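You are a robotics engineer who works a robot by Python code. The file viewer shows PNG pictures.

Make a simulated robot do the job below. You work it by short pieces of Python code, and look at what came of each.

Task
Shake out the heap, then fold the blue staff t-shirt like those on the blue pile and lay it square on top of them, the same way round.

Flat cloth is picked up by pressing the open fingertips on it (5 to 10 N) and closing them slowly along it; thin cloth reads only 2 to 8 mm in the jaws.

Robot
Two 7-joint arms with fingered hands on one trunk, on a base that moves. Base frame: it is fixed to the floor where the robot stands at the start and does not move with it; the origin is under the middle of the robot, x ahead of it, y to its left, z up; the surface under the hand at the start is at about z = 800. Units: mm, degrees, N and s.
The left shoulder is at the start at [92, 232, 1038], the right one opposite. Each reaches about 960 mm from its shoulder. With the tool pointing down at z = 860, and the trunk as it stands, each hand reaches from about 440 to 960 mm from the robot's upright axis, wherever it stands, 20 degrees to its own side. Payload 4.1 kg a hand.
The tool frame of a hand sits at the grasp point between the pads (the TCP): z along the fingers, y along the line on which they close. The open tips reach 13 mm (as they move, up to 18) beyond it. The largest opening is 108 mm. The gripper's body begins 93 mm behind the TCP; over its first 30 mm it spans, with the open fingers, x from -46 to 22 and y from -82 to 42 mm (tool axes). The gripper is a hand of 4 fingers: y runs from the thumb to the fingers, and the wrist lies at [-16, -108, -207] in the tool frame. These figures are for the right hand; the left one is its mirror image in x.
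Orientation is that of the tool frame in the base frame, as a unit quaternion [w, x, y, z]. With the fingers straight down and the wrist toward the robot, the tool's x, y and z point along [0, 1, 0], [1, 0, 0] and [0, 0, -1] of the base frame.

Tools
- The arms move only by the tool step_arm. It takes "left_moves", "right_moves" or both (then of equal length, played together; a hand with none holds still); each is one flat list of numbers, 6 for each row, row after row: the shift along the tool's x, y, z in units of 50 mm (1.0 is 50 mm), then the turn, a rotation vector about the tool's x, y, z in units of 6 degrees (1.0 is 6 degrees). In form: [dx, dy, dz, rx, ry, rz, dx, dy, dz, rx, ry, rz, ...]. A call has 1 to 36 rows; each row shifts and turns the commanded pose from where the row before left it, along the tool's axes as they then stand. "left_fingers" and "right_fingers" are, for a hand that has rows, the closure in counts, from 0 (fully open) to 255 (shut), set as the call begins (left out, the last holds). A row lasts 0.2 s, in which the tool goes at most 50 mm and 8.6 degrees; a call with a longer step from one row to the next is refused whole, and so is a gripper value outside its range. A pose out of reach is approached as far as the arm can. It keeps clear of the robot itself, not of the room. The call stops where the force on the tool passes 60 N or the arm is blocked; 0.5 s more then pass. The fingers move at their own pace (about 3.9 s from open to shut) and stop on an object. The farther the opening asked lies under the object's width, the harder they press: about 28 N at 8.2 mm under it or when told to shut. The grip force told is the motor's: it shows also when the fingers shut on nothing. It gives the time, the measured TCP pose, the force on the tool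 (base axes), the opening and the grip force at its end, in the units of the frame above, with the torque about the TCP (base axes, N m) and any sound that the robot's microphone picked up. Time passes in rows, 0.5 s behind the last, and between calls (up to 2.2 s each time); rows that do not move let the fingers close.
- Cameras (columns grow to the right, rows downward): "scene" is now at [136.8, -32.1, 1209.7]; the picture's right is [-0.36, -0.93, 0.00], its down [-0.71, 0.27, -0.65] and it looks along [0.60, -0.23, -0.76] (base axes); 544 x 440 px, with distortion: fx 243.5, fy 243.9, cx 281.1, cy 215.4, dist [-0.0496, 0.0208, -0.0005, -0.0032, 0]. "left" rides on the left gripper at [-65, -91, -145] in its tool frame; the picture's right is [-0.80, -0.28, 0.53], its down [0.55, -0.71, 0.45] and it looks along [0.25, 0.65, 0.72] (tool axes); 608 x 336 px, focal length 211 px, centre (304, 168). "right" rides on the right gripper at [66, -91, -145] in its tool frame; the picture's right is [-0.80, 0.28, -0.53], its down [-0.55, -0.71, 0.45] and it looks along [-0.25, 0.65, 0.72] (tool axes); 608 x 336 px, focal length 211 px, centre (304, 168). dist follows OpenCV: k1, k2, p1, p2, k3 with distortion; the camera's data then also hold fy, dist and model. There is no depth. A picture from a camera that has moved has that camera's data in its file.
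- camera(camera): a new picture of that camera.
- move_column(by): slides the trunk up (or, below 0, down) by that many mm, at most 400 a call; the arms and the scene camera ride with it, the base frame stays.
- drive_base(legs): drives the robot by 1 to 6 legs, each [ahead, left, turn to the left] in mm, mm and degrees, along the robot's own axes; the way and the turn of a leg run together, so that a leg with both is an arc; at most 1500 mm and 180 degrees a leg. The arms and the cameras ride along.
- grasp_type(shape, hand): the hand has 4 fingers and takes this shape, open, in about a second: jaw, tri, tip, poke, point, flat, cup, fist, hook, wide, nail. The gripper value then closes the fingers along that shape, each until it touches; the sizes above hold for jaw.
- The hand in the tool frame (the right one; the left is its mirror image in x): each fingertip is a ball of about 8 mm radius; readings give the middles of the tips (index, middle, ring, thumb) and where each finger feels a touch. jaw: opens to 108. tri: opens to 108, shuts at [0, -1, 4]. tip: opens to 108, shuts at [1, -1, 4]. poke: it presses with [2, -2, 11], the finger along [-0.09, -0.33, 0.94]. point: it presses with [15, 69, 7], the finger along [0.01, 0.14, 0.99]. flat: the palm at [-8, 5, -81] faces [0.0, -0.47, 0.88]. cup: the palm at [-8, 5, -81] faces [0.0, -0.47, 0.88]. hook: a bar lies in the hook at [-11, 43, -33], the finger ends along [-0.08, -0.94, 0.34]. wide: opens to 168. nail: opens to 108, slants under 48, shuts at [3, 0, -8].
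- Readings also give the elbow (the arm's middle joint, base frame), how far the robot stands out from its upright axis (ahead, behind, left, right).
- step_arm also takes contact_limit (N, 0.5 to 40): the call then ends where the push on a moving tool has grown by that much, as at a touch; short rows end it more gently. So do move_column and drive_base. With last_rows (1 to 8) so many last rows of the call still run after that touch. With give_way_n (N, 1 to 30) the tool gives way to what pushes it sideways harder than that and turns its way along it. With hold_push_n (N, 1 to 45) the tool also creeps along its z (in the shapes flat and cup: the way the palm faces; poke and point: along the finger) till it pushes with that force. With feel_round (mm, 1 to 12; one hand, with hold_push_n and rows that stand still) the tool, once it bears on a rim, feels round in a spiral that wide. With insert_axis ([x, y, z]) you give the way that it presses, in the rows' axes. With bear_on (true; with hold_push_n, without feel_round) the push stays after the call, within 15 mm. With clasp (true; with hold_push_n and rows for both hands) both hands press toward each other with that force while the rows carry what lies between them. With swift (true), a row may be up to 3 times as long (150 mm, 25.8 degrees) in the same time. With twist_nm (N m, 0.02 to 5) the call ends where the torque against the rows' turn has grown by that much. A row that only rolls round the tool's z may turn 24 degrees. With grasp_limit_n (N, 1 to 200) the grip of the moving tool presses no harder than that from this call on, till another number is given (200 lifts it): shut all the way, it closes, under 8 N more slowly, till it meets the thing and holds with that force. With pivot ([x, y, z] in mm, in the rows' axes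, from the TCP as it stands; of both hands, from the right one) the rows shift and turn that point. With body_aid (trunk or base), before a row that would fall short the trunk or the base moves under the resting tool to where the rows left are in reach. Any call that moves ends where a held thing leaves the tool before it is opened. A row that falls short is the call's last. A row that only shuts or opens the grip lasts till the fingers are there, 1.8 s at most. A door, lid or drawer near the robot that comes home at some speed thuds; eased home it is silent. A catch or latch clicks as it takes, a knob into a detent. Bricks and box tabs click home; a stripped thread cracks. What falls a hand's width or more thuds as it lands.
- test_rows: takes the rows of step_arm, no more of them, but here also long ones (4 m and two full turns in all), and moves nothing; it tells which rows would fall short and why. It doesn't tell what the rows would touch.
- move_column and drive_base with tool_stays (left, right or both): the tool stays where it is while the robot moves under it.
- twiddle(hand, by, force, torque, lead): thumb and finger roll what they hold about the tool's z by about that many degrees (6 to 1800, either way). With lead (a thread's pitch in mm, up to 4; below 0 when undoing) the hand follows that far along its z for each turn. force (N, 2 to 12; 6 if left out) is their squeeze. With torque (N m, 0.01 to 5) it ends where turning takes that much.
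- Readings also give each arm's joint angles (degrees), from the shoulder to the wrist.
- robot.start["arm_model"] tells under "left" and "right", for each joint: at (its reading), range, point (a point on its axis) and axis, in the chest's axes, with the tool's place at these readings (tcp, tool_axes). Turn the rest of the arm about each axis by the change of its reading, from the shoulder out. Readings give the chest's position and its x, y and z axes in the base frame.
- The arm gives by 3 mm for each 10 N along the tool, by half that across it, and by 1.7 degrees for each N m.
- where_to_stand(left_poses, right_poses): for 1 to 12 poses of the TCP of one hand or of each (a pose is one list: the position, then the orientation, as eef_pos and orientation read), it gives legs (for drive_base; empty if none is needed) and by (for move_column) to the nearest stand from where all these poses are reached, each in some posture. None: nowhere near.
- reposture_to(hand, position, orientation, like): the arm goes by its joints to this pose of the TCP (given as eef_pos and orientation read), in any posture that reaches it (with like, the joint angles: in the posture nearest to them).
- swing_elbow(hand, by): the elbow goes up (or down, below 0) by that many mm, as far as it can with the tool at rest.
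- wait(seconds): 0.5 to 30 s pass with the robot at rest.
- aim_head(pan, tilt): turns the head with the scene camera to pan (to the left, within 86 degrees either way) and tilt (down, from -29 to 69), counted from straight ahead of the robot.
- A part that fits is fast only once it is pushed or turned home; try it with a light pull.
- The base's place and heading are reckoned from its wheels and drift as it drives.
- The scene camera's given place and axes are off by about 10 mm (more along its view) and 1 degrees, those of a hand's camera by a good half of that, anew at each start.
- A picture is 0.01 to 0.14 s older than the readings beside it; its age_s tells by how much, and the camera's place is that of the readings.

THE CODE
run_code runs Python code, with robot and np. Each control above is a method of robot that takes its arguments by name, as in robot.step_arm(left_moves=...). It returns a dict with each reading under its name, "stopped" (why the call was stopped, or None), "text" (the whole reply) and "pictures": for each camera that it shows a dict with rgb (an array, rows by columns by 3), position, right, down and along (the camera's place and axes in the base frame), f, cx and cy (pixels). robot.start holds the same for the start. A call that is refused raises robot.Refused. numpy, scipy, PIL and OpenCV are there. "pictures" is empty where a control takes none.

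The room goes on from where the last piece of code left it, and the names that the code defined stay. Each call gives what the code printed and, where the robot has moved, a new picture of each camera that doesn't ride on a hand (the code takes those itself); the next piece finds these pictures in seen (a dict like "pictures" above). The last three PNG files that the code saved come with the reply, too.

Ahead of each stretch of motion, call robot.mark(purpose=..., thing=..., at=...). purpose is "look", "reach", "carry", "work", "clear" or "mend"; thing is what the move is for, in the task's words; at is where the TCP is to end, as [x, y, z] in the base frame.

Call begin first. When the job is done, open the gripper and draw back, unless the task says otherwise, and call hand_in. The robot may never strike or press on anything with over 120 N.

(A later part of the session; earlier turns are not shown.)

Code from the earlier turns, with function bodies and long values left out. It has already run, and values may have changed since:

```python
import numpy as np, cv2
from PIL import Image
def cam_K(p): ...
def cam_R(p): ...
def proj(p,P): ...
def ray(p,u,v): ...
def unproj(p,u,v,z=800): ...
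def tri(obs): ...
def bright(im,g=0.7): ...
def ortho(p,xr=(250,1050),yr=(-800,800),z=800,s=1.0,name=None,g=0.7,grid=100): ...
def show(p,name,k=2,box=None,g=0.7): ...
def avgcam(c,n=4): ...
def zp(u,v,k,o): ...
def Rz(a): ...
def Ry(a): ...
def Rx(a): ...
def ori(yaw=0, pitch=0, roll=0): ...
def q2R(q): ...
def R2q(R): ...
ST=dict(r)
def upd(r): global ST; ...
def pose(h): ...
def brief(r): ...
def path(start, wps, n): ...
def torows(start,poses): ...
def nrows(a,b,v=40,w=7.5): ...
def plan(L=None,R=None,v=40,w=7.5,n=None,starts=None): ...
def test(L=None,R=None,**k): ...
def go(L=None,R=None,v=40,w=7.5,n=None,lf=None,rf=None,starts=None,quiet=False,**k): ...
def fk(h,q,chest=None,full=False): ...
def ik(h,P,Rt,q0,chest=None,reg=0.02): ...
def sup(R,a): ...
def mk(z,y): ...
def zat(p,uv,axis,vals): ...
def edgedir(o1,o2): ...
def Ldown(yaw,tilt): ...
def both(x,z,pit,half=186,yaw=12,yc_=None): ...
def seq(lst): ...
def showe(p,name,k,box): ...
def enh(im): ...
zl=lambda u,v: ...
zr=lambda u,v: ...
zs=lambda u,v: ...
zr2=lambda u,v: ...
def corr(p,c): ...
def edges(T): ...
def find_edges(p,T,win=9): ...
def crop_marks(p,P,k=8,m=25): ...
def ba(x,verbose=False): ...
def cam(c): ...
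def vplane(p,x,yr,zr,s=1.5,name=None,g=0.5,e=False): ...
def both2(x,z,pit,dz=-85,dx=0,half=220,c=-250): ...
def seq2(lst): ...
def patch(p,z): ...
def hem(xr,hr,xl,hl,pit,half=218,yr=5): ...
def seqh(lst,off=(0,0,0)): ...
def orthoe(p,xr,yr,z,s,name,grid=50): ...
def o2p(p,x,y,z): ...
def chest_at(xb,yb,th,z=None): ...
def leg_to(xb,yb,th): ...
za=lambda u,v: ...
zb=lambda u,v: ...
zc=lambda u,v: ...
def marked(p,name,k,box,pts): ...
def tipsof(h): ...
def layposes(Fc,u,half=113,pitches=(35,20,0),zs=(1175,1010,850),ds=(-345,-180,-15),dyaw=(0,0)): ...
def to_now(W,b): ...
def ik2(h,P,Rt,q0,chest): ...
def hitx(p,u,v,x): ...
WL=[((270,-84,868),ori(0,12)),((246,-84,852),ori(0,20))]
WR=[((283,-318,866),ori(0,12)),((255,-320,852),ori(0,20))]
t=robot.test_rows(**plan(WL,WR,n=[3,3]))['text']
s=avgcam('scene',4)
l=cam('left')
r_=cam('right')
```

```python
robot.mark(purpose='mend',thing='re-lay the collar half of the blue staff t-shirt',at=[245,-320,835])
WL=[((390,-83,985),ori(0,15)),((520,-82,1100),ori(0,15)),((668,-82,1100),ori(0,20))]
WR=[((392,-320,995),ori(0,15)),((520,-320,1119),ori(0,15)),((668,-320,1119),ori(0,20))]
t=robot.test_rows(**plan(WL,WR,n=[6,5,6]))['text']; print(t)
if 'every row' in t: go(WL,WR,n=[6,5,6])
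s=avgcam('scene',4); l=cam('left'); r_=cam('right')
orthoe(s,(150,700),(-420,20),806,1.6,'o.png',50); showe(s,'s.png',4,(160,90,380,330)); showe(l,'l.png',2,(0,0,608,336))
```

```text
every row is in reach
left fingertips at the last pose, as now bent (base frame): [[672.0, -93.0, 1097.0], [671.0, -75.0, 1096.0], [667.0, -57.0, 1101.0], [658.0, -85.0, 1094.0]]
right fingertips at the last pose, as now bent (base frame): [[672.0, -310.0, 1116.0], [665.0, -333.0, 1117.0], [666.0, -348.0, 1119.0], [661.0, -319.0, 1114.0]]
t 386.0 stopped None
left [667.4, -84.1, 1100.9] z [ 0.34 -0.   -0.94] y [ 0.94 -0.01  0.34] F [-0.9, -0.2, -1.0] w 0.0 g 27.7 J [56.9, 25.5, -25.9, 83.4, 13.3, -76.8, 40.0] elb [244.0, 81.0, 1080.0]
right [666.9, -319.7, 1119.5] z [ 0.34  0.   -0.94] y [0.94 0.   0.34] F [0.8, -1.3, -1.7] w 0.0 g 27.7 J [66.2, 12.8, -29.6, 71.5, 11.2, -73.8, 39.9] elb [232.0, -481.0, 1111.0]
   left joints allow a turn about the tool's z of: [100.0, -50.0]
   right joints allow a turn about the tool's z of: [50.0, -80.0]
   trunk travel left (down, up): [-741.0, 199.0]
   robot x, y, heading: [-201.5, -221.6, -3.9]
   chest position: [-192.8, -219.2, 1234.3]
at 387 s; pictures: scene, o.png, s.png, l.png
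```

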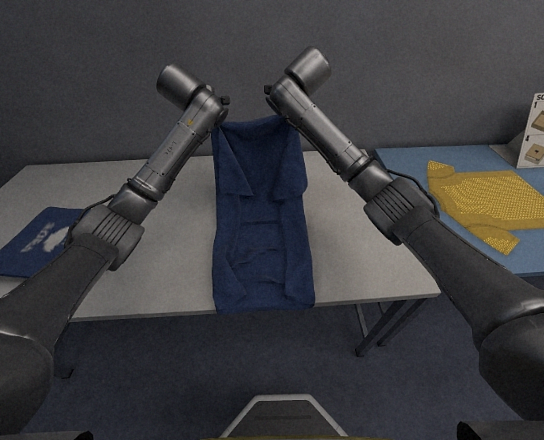

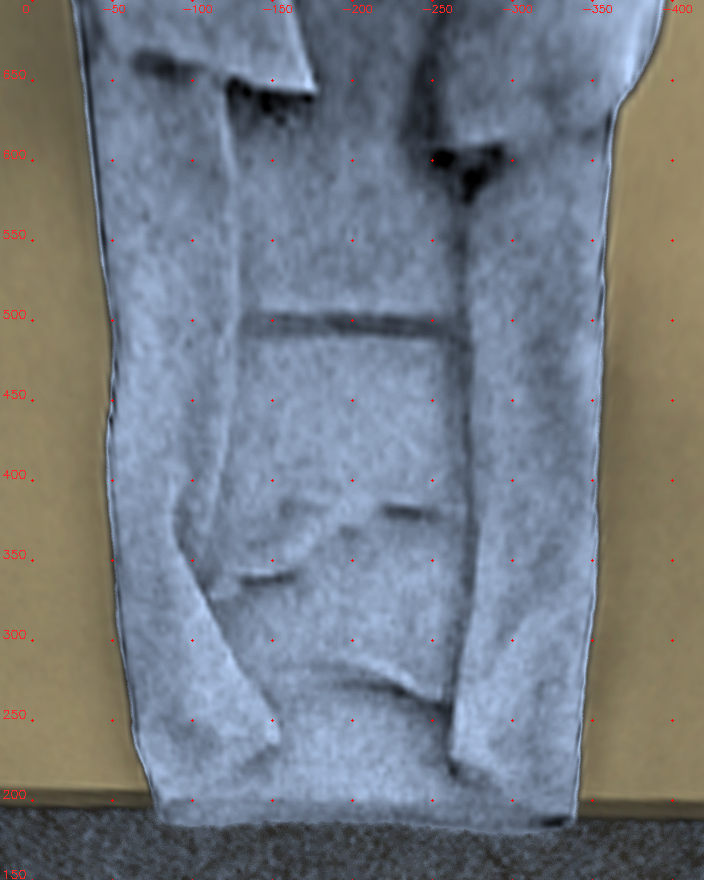

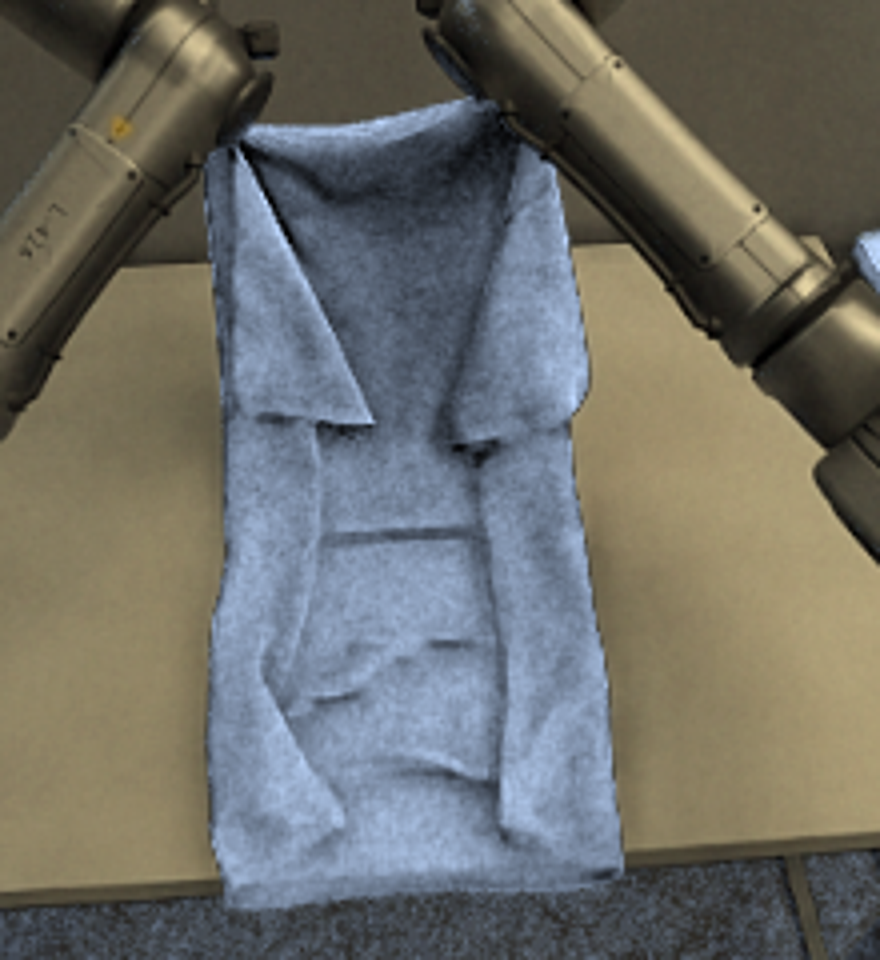

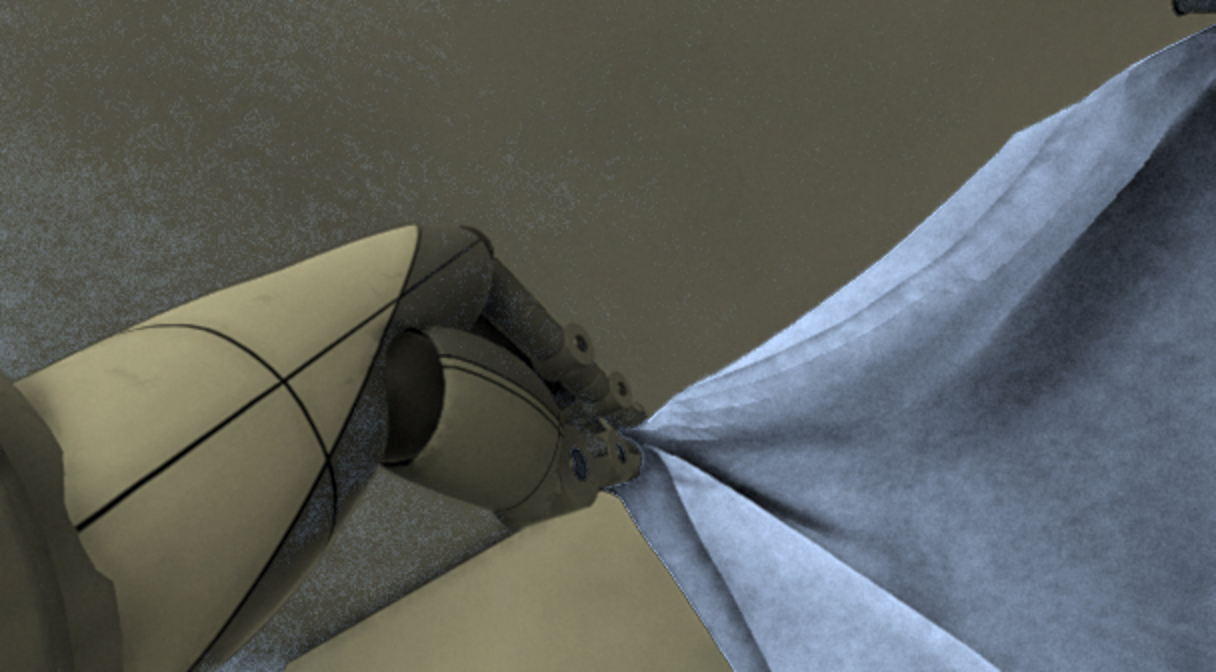

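```python
WL=[((728,-83,1092),ori(0,28))]; WR=[((728,-319,1111),ori(0,28))]
t=robot.test_rows(**plan(WL,WR,n=[4]))['text']; print(t)
if 'every row' in t:
    go(WL,WR,n=[4],quiet=True)
    s=avgcam('scene',3); orthoe(s,(150,700),(-420,20),806,1.6,'o.png',50)
```

```text
every row is in reach
left fingertips at the last pose, as now bent (base frame): [[733.0, -91.0, 1089.0], [733.0, -73.0, 1088.0], [728.0, -55.0, 1092.0], [720.0, -83.0, 1084.0]]
right fingertips at the last pose, as now bent (base frame): [[735.0, -310.0, 1110.0], [726.0, -333.0, 1109.0], [727.0, -348.0, 1111.0], [723.0, -319.0, 1106.0]]
at 391 s; pictures: scene, o.png
```

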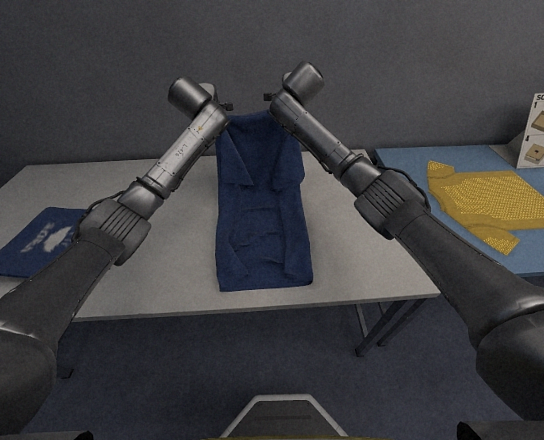

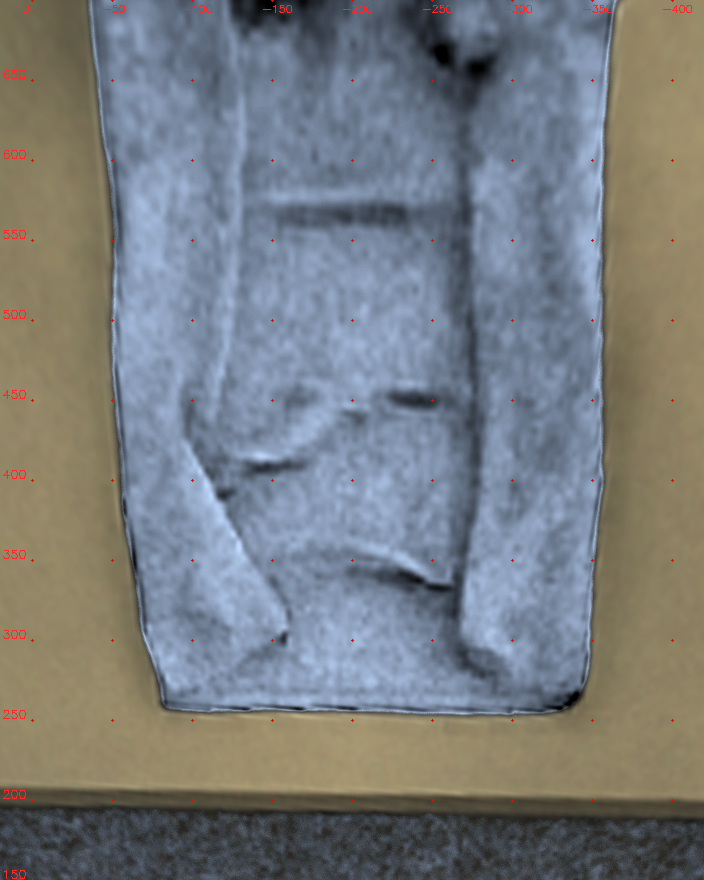

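```python
robot.mark(purpose='work',thing='fold the blue staff t-shirt in half, collar to hem',at=[252,-322,840])
WL=[((640,-85,1108),ori(0,20)),((548,-86,1110),ori(0,15)),((430,-86,995),ori(0,15)),((325,-86,890),ori(0,18)),((282,-86,852),ori(0,22))]
WR=[((640,-321,1127),ori(0,20)),((548,-322,1129),ori(0,15)),((420,-322,1005),ori(0,15)),((308,-322,893),ori(0,18)),((263,-322,852),ori(0,22))]
N=[3,3,5,5,3]
t=robot.test_rows(**plan(WL,WR,n=N))['text']; print(t)
if 'every row' in t: go(WL,WR,n=N)
s=avgcam('scene',4); l=cam('left'); r_=cam('right')
orthoe(s,(150,650),(-420,20),820,1.8,'s.png',50); showe(l,'l.png',2,(0,0,608,336)); showe(r_,'r.png',2,(0,0,608,336))
```

```text
every row is in reach
left fingertips at the last pose, as now bent (base frame): [[289.0, -96.0, 848.0], [288.0, -78.0, 847.0], [283.0, -60.0, 851.0], [275.0, -88.0, 844.0]]
right fingertips at the last pose, as now bent (base frame): [[270.0, -312.0, 849.0], [261.0, -335.0, 849.0], [262.0, -350.0, 852.0], [258.0, -321.0, 847.0]]
t 395.4 stopped None
left [283.3, -87.8, 851.0] z [ 0.37  0.   -0.93] y [0.93 0.   0.37] F [0.6, 2.7, 0.8] w 0.0 g 28.3 J [-0.7, 29.1, -48.8, 130.8, -32.3, -76.4, 60.6] elb [-87.0, 178.0, 888.0]
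right [263.0, -322.0, 852.0] z [ 0.37 -0.   -0.93] y [ 0.93 -0.    0.37] F [0.6, -0.7, 0.7] w 0.0 g 28.2 J [5.6, 22.2, -57.9, 127.1, -33.7, -79.3, 58.6] elb [-99.0, -585.0, 873.0]
   left joints allow a turn about the tool's z of: [330.0, -50.0]
   right joints allow a turn about the tool's z of: [50.0, -300.0]
   trunk travel left (down, up): [-741.0, 199.0]
   robot x, y, heading: [-201.5, -221.6, -3.9]
   chest position: [-197.5, -219.1, 1234.4]
at 396 s; pictures: scene, s.png, l.png, r.png
```

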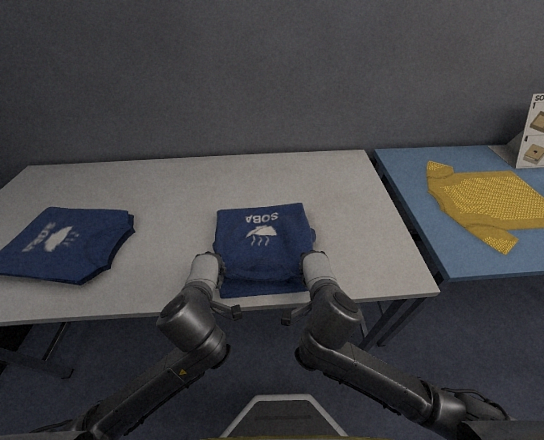

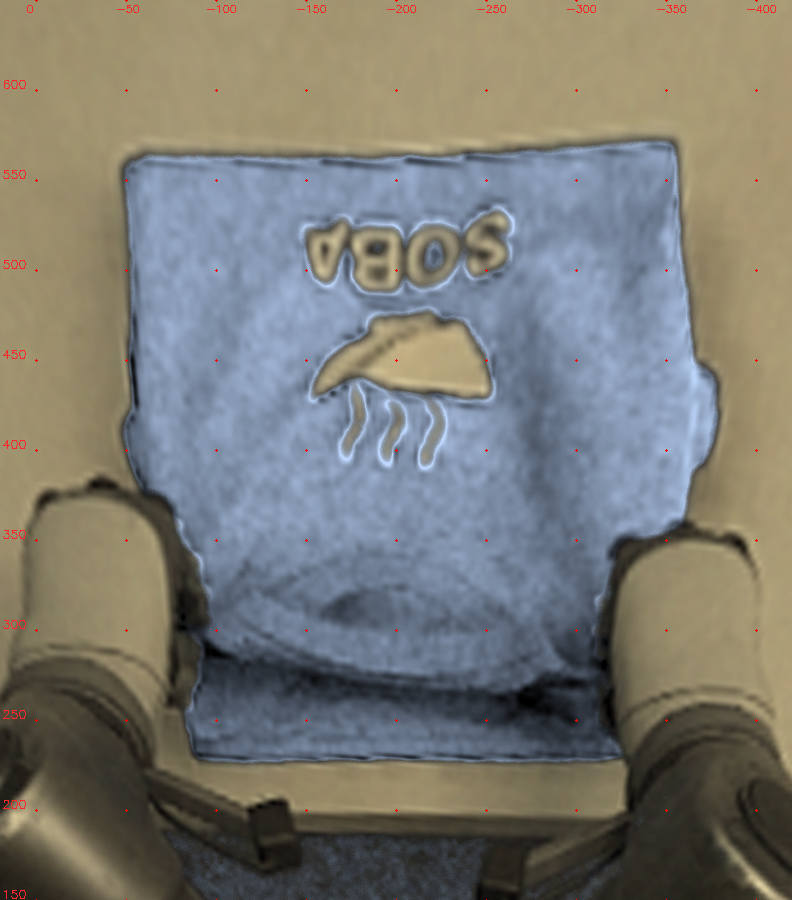

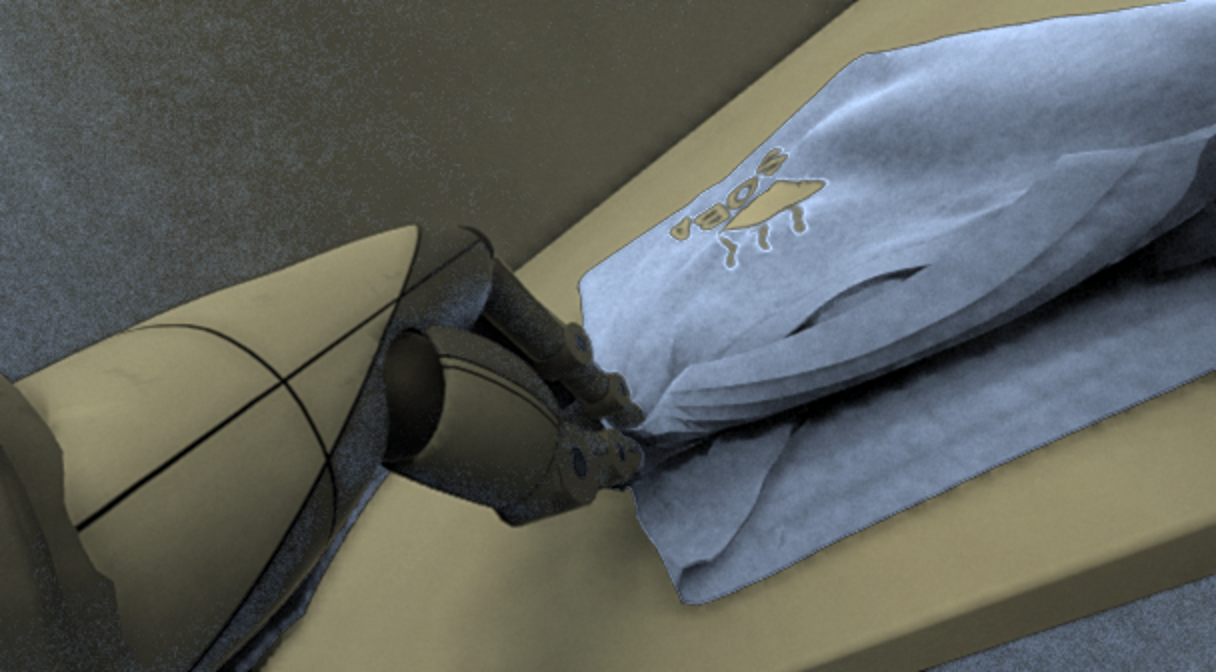

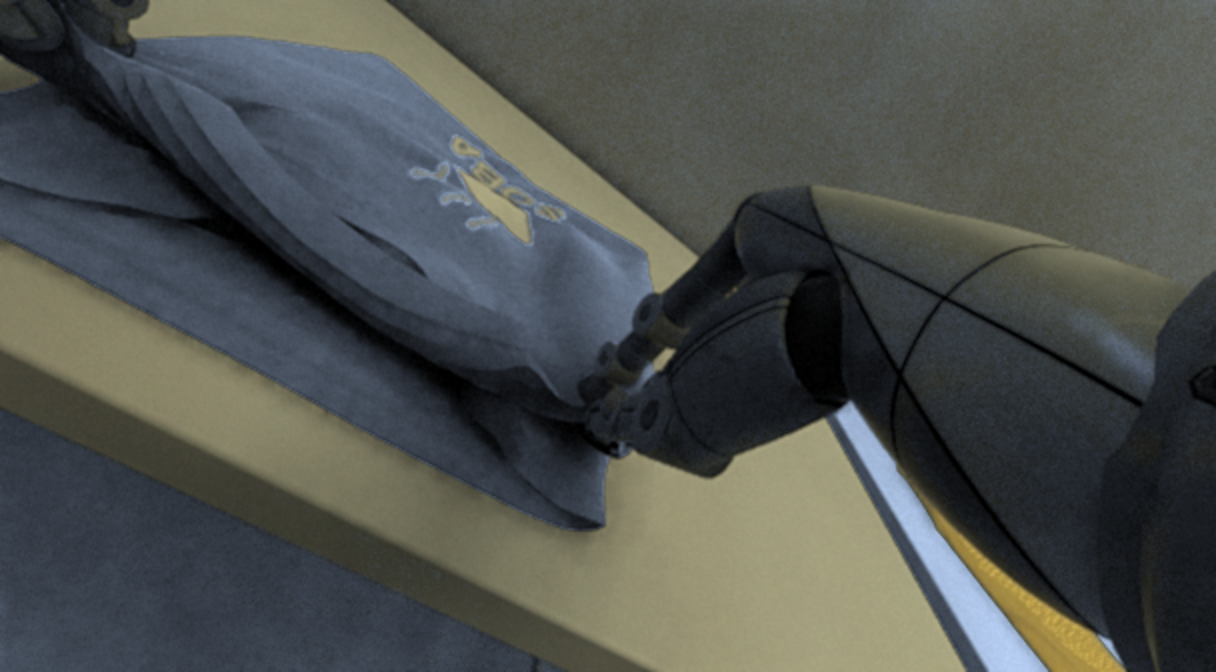

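```python
robot.mark(purpose='mend',thing='open the blue staff t-shirt to narrow its flaps',at=[850,-325,822])
WL=[((262,-86,848),ori(0,22)),((400,-84,985),ori(0,15)),((520,-82,1075),ori(0,10))]
WR=[((242,-324,848),ori(0,22)),((392,-325,995),ori(0,15)),((520,-326,1094),ori(0,10))]
N=[2,6,5]
t=robot.test_rows(**plan(WL,WR,n=N))['text']; print(t)
if 'every row' in t:
    go(WL,WR,n=N,quiet=True)
    x0,y0,t0=ST['robot x, y, heading']
    r=upd(robot.drive_base(legs=[leg_to(x0+150,y0-1,t0)])); brief(r)
s=avgcam('scene',3); l=cam('left'); r_=cam('right')
orthoe(s,(150,700),(-420,20),806,1.6,'o.png',50); showe(s,'s.png',3,(150,90,390,390)); showe(l,'l.png',2,(0,0,608,336))
```

```text
every row is in reach
left fingertips at the last pose, as now bent (base frame): [[524.0, -90.0, 1072.0], [523.0, -72.0, 1071.0], [519.0, -54.0, 1076.0], [510.0, -82.0, 1071.0]]
right fingertips at the last pose, as now bent (base frame): [[525.0, -316.0, 1092.0], [516.0, -339.0, 1093.0], [518.0, -354.0, 1096.0], [512.0, -325.0, 1093.0]]
t 402.3 stopped None
left [670.4, -80.1, 1076.2] z [ 0.18 -0.01 -0.98] y [0.98 0.   0.18] F [-1.0, 0.9, 0.0] w 0.0 g 28.2 J [46.0, 26.0, -23.0, 111.5, 15.7, -101.8, 43.1] elb [353.0, 107.0, 1022.0]
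right [670.7, -326.1, 1095.8] z [ 0.18  0.   -0.98] y [0.98 0.01 0.18] F [0.8, 0.1, -1.2] w 0.0 g 27.8 J [54.5, 13.7, -27.6, 102.2, 12.3, -101.0, 41.0] elb [347.0, -506.9, 1042.0]
   trunk travel left (down, up): [-741.0, 199.0]
   robot x, y, heading: [-47.0, -219.8, -3.8]
   chest position: [-43.6, -220.4, 1234.0]
at 403 s; pictures: scene, o.png, s.png, l.png
```

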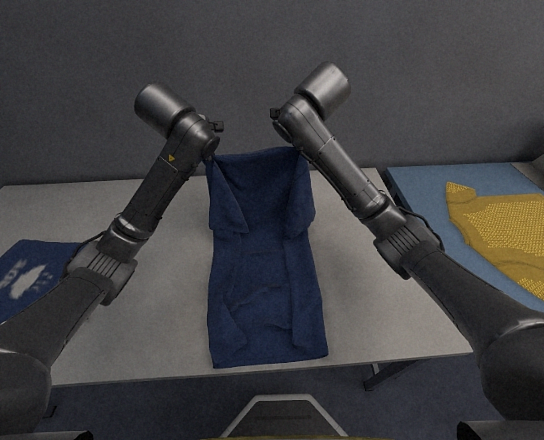

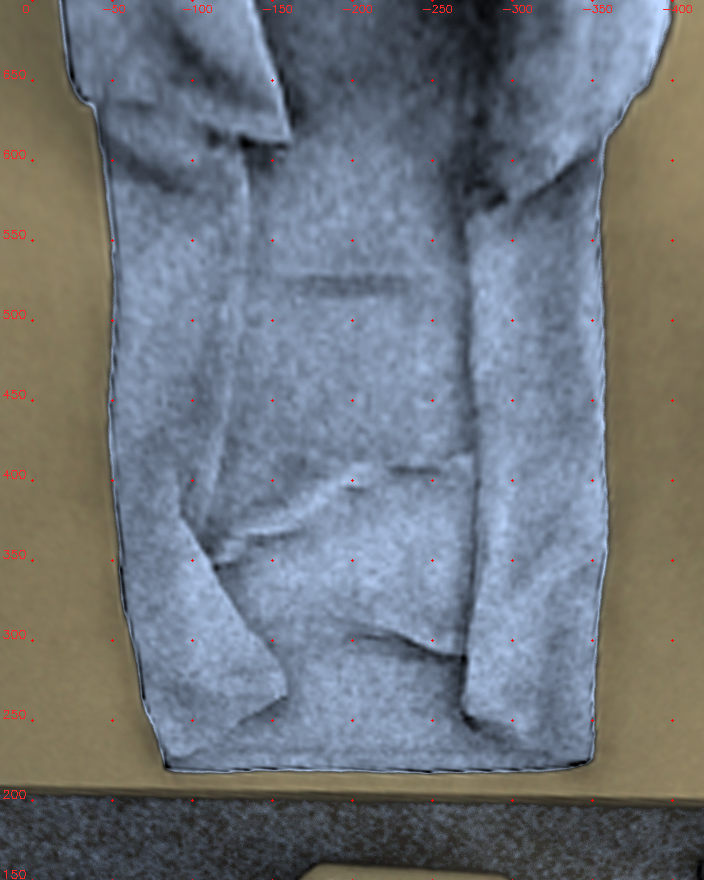

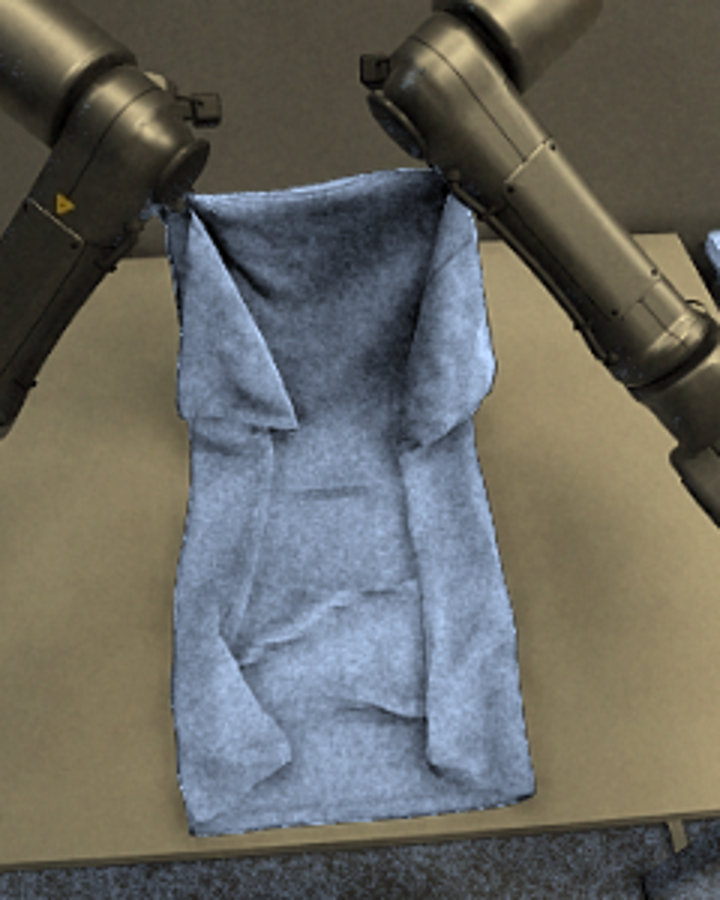

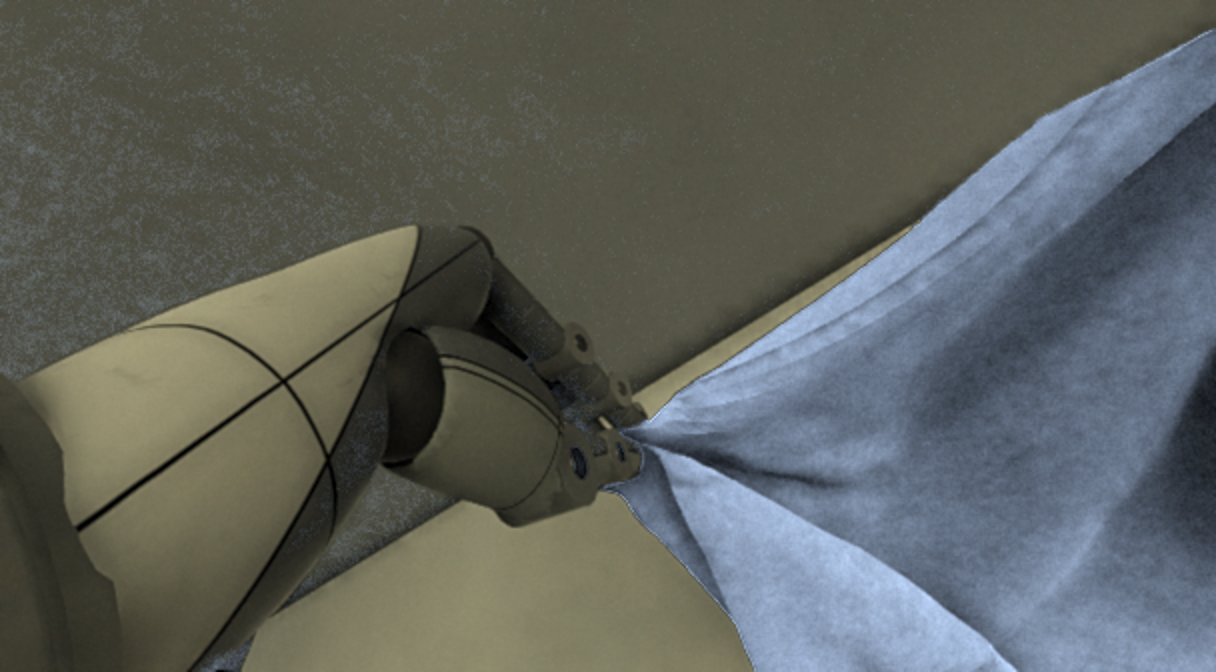

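```python
WL=[((765,-81,945),ori(0,18)),((830,-81,865),ori(0,25)),((830,-81,824),ori(0,25))]
WR=[((778,-327,955),ori(0,18)),((849,-327,865),ori(0,25)),((849,-327,824),ori(0,25))]
N=[6,4,3]
t=robot.test_rows(**plan(WL,WR,n=N))['text']; print(t)
if 'every row' in t: go(WL,WR,n=N)
s=avgcam('scene',4); l=cam('left'); r_=cam('right')
orthoe(s,(150,950),(-420,20),806,1.4,'s.png',50); showe(l,'l.png',2,(0,0,608,336)); showe(r_,'r.png',2,(0,0,608,336))
```

```text
every row is in reach
left fingertips at the last pose, as now bent (base frame): [[835.0, -91.0, 821.0], [834.0, -73.0, 820.0], [830.0, -55.0, 824.0], [822.0, -83.0, 817.0]]
right fingertips at the last pose, as now bent (base frame): [[856.0, -316.0, 822.0], [847.0, -339.0, 822.0], [848.0, -354.0, 824.0], [845.0, -325.0, 820.0]]
t 409.1 stopped None
left [829.8, -81.5, 823.9] z [ 0.42 -0.   -0.91] y [ 0.91 -0.    0.42] F [0.5, 1.6, 3.1] w 0.0 g 28.4 J [40.6, 15.8, -31.1, 57.0, -13.3, -37.2, 56.1] elb [323.0, 49.0, 971.9]
right [849.6, -327.5, 823.9] z [ 0.42 -0.   -0.91] y [ 0.91 -0.    0.42] F [-0.3, -0.2, 1.9] w 0.0 g 28.1 J [55.5, 3.1, -40.7, 29.3, -18.1, -25.9, 68.8] elb [341.0, -431.0, 1031.0]
   left joints allow a turn about the tool's z of: [50.0, -70.0]
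   right joints allow a turn about the tool's z of: [20.0, -30.0]
   trunk travel left (down, up): [-741.0, 199.0]
   robot x, y, heading: [-47.1, -219.8, -3.8]
   chest position: [-43.3, -220.6, 1234.4]
at 409 s; pictures: scene, s.png, l.png, r.png
```

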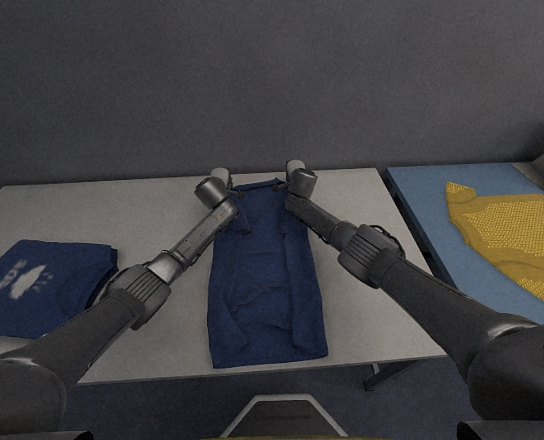

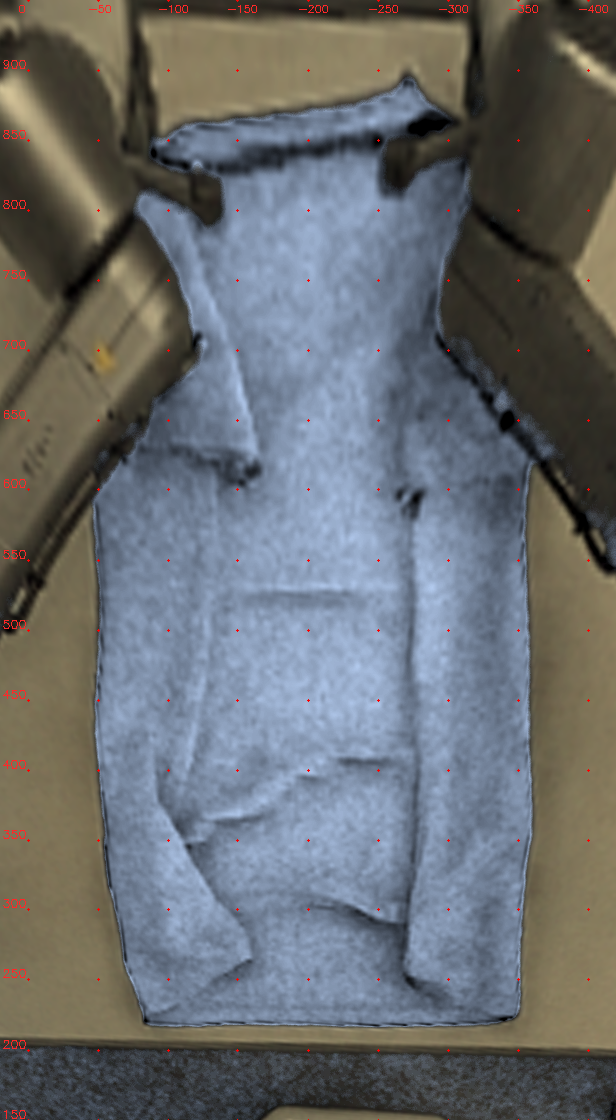

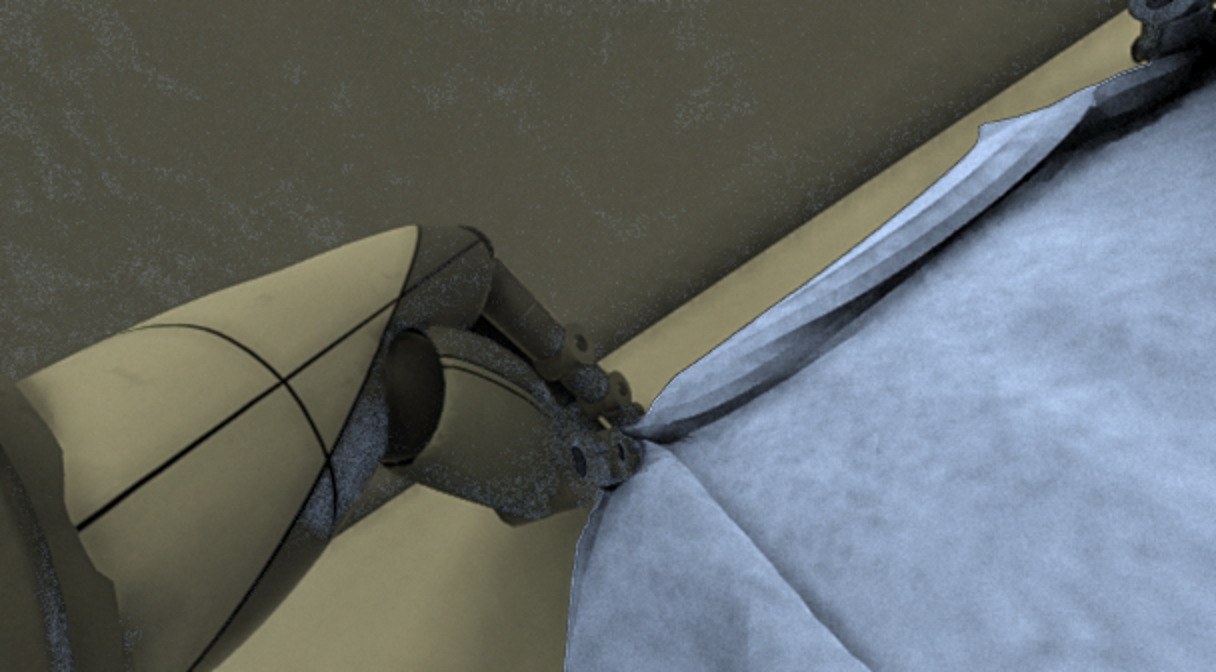

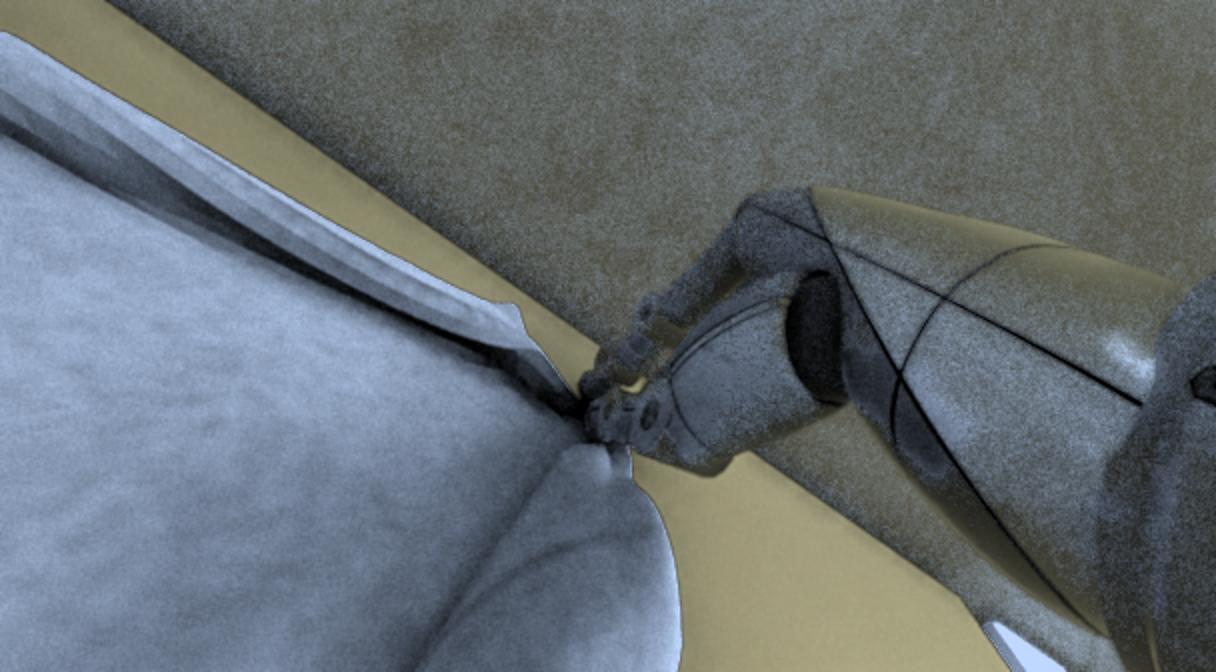

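```python
r=upd(robot.step_arm(left_moves=[0]*6*5,right_moves=[0]*6*5,left_fingers=160,right_fingers=160)); print(r['stopped'])
WL=[((825,-80,865),ori(0,22)),((700,-45,920),ori(-35,8))]
WR=[((844,-328,865),ori(0,22)),((700,-365,920),ori(35,8))]
t=robot.test_rows(**plan(WL,WR,n=[3,6]))['text']; print(t)
if 'every row' in t: go(WL,WR,n=[3,6])
s=avgcam('scene',6); l=avgcam('left',3); r_=avgcam('right',3)
orthoe(s,(150,950),(-420,20),806,1.4,'s.png',50)
showe(l,'l.png',2,(0,0,608,336)); showe(r_,'r.png',2,(0,0,608,336))
```

```text
None
every row is in reach
left fingertips at the last pose, as now bent (base frame): [[718.0, -69.0, 916.0], [729.0, -53.0, 916.0], [738.0, -39.0, 920.0], [678.0, -27.0, 909.0]]
right fingertips at the last pose, as now bent (base frame): [[718.0, -342.0, 917.0], [728.0, -357.0, 917.0], [738.0, -371.0, 920.0], [678.0, -383.0, 910.0]]
t 414.2 stopped None
left [700.1, -45.1, 916.3] z [ 0.12 -0.08 -0.99] y [ 0.81 -0.57  0.14] F [-1.6, 1.0, -1.1] w 40.6 g 0.1 J [39.7, 45.1, -36.8, 98.2, 49.2, -57.4, 14.8] elb [306.0, 224.0, 1047.0]
right [699.5, -365.7, 917.6] z [ 0.12  0.08 -0.99] y [0.81 0.57 0.14] F [-0.3, -1.0, 0.6] w 39.4 g 0.1 J [48.8, 34.0, -44.3, 91.0, 47.7, -57.3, 14.7] elb [306.0, -636.0, 1049.0]
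   left joints allow a turn about the tool's z of: [110.0, -180.0]
   right joints allow a turn about the tool's z of: [150.0, -80.0]
   trunk travel left (down, up): [-741.0, 199.0]
   robot x, y, heading: [-47.1, -219.8, -3.8]
   chest position: [-43.3, -220.5, 1233.7]
at 414 s; pictures: scene, s.png, l.png, r.png
```

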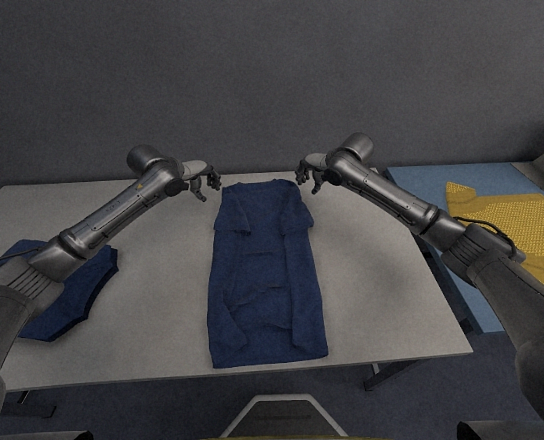

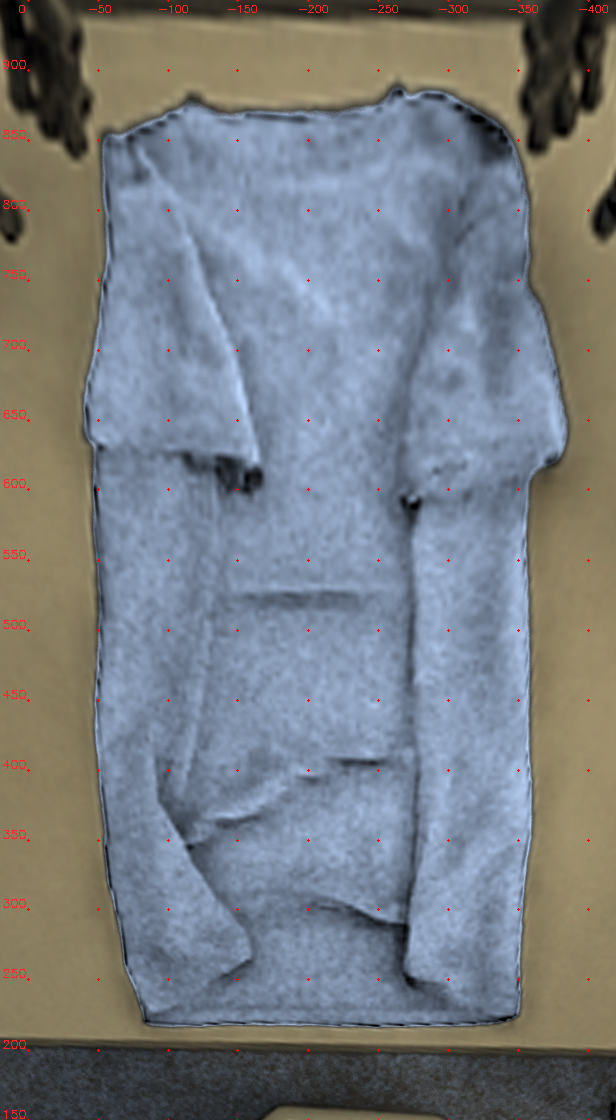

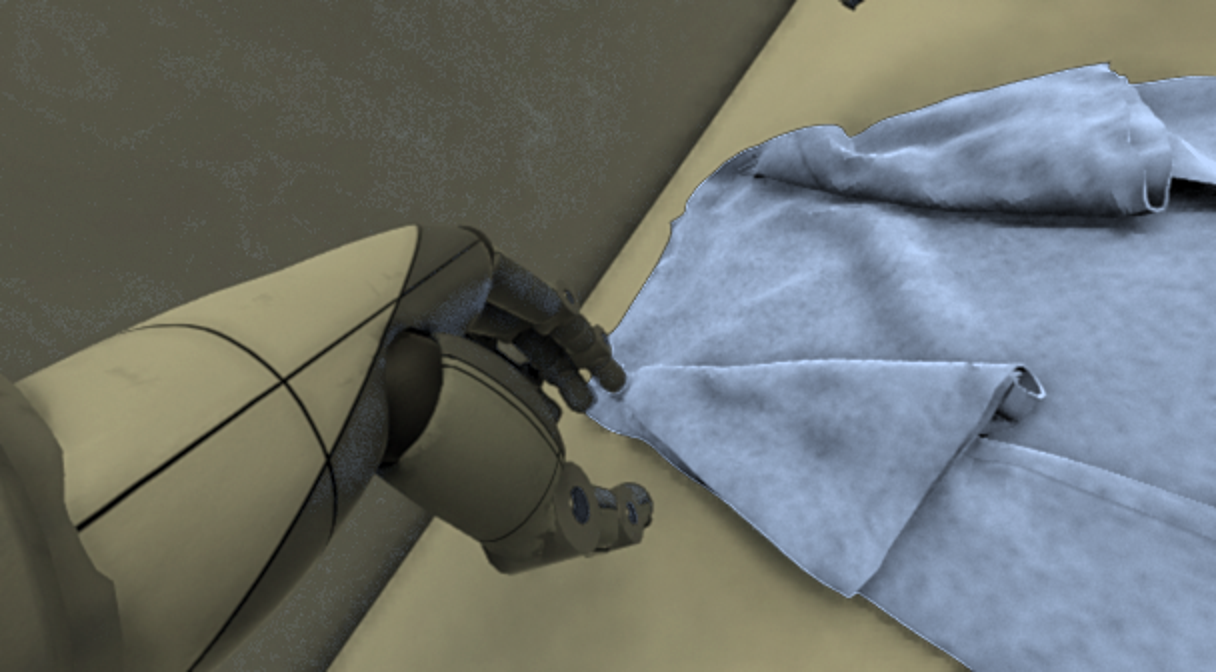

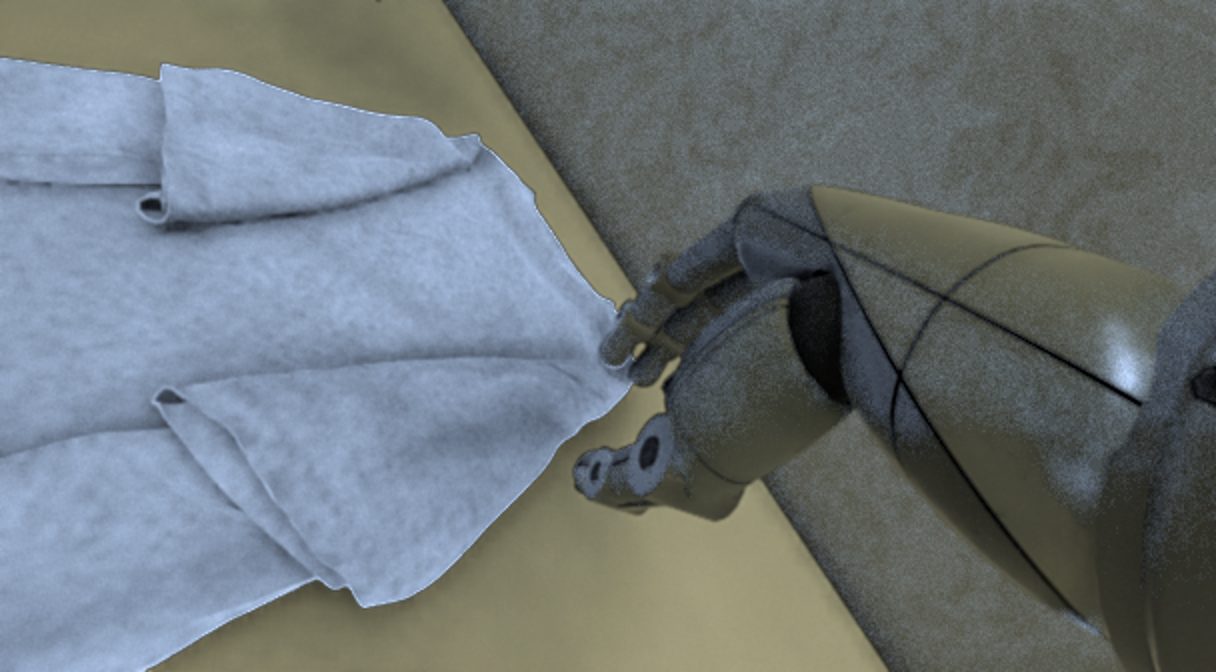

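```python
for z in (808,820):
    Image.fromarray(np.hstack([orthoe(p,(420,900),(-400,-30),z,1.3,None,50) for p in (l,s,r_)])).save('o%d.png'%z)
```

```text
at 414 s; pictures: o808.png, o820.png
```

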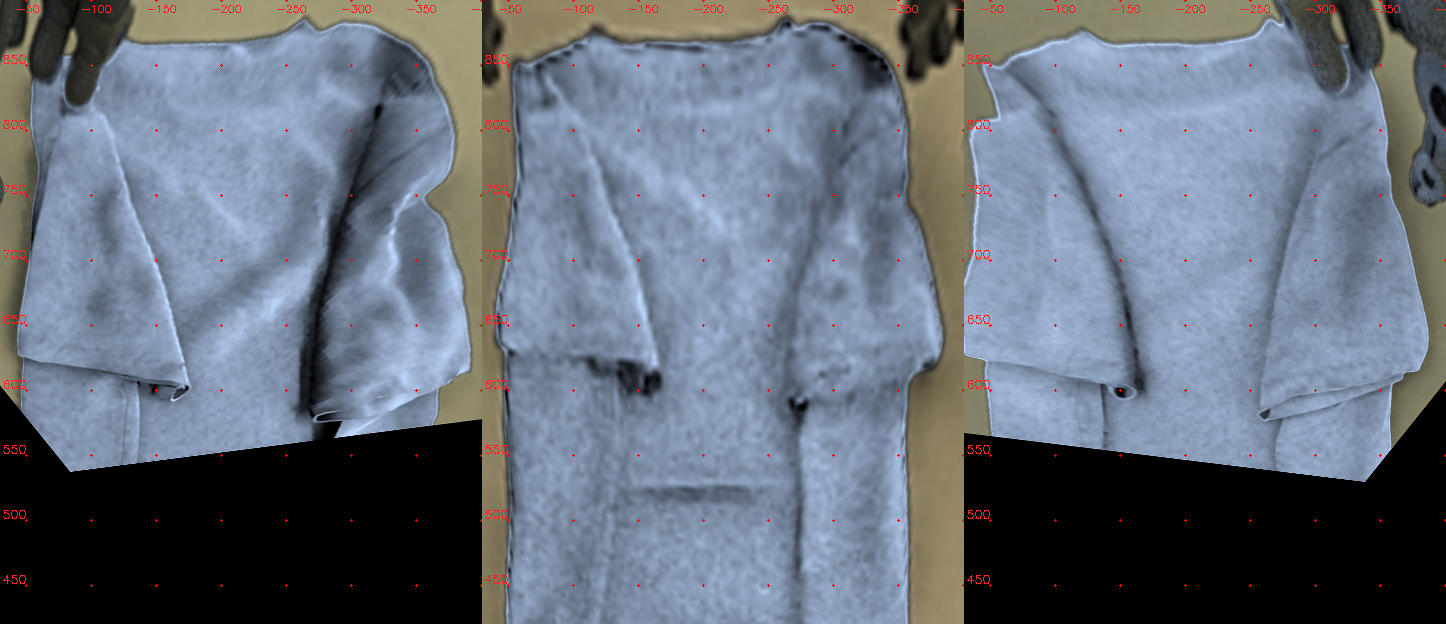

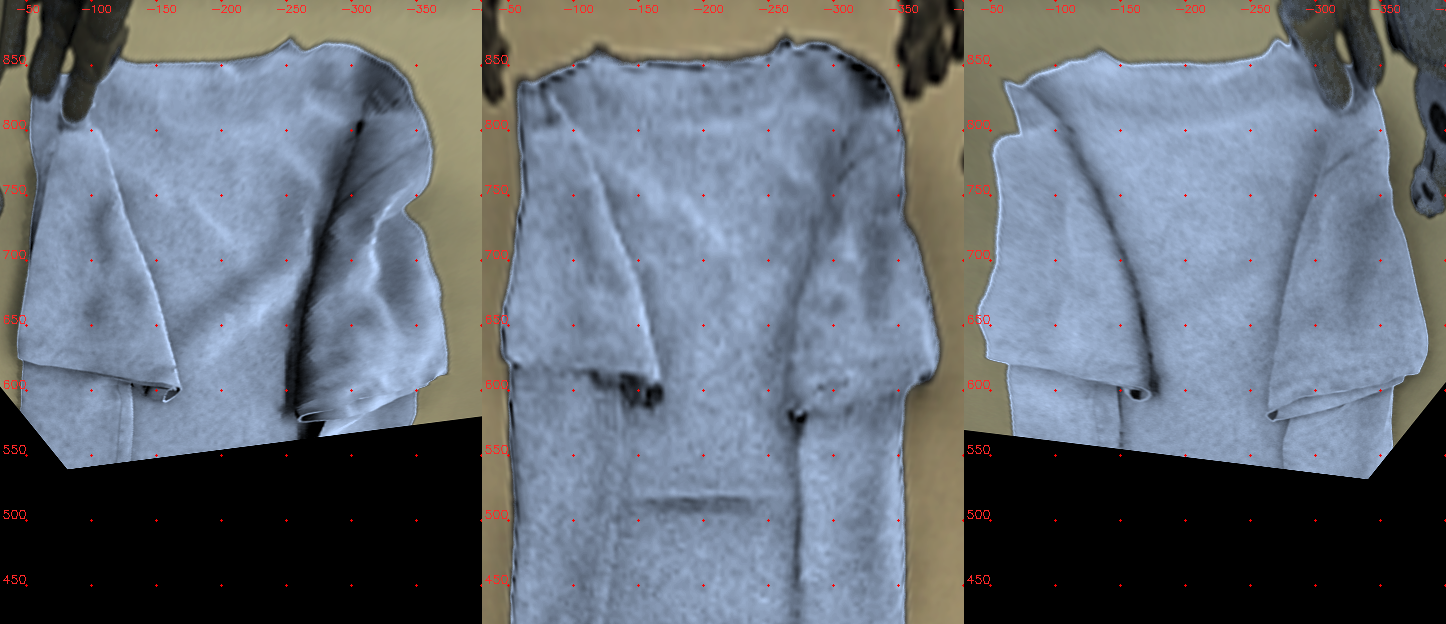

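```python
robot.mark(purpose='mend',thing='draw the flaps of the blue staff t-shirt in narrower',at=[712,-176,830])
WL=[((712,-115,880),ori(-68,-5)),((712,-128,848),ori(-72,-8)),((712,-128,823.5),ori(-72,-8))]
WR=[((490,-295,885),ori(80,-5)),((455,-282,848),ori(88,-8)),((455,-282,823),ori(88,-8))]
N=[6,3,2]
t=robot.test_rows(**plan(WL,WR,n=N))['text']; print(t)
if 'every row' in t:
    go(WL,WR,n=N)
    l=cam('left'); r_=cam('right')
    showe(l,'l.png',3,(220,100,520,336)); showe(r_,'r.png',3,(130,100,430,336))
```

```text
every row is in reach
left fingertips at the last pose, as now bent (base frame): [[712.0, -157.0, 815.0], [730.0, -151.0, 816.0], [746.0, -146.0, 820.0], [705.0, -100.0, 824.0]]
right fingertips at the last pose, as now bent (base frame): [[448.0, -255.0, 815.0], [466.0, -255.0, 815.0], [483.0, -254.0, 818.0], [456.0, -310.0, 824.0]]
t 416.9 stopped None
left [711.9, -128.4, 822.9] z [-0.05  0.13 -0.99] y [ 0.31 -0.94 -0.14] F [-1.2, 0.1, 1.8] w 40.6 g 0.1 J [56.9, 29.7, -49.6, 64.4, 76.4, -65.3, -34.4] elb [390.0, 100.0, 1080.0]
right [455.1, -282.2, 823.6] z [-0.01 -0.14 -0.99] y [ 0.03  0.99 -0.14] F [0.0, 3.2, 2.1] w 39.4 g 0.1 J [45.6, 36.8, -61.5, 114.5, 65.1, -68.7, -15.4] elb [283.0, -652.0, 1034.0]
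   left joints allow a turn about the tool's z of: [20.0, -150.0]
   right joints allow a turn about the tool's z of: [130.0, -180.0]
   trunk travel left (down, up): [-741.0, 199.0]
   robot x, y, heading: [-47.1, -219.8, -3.8]
   chest position: [-43.3, -221.1, 1233.7]
at 417 s; pictures: scene, l.png, r.png
```

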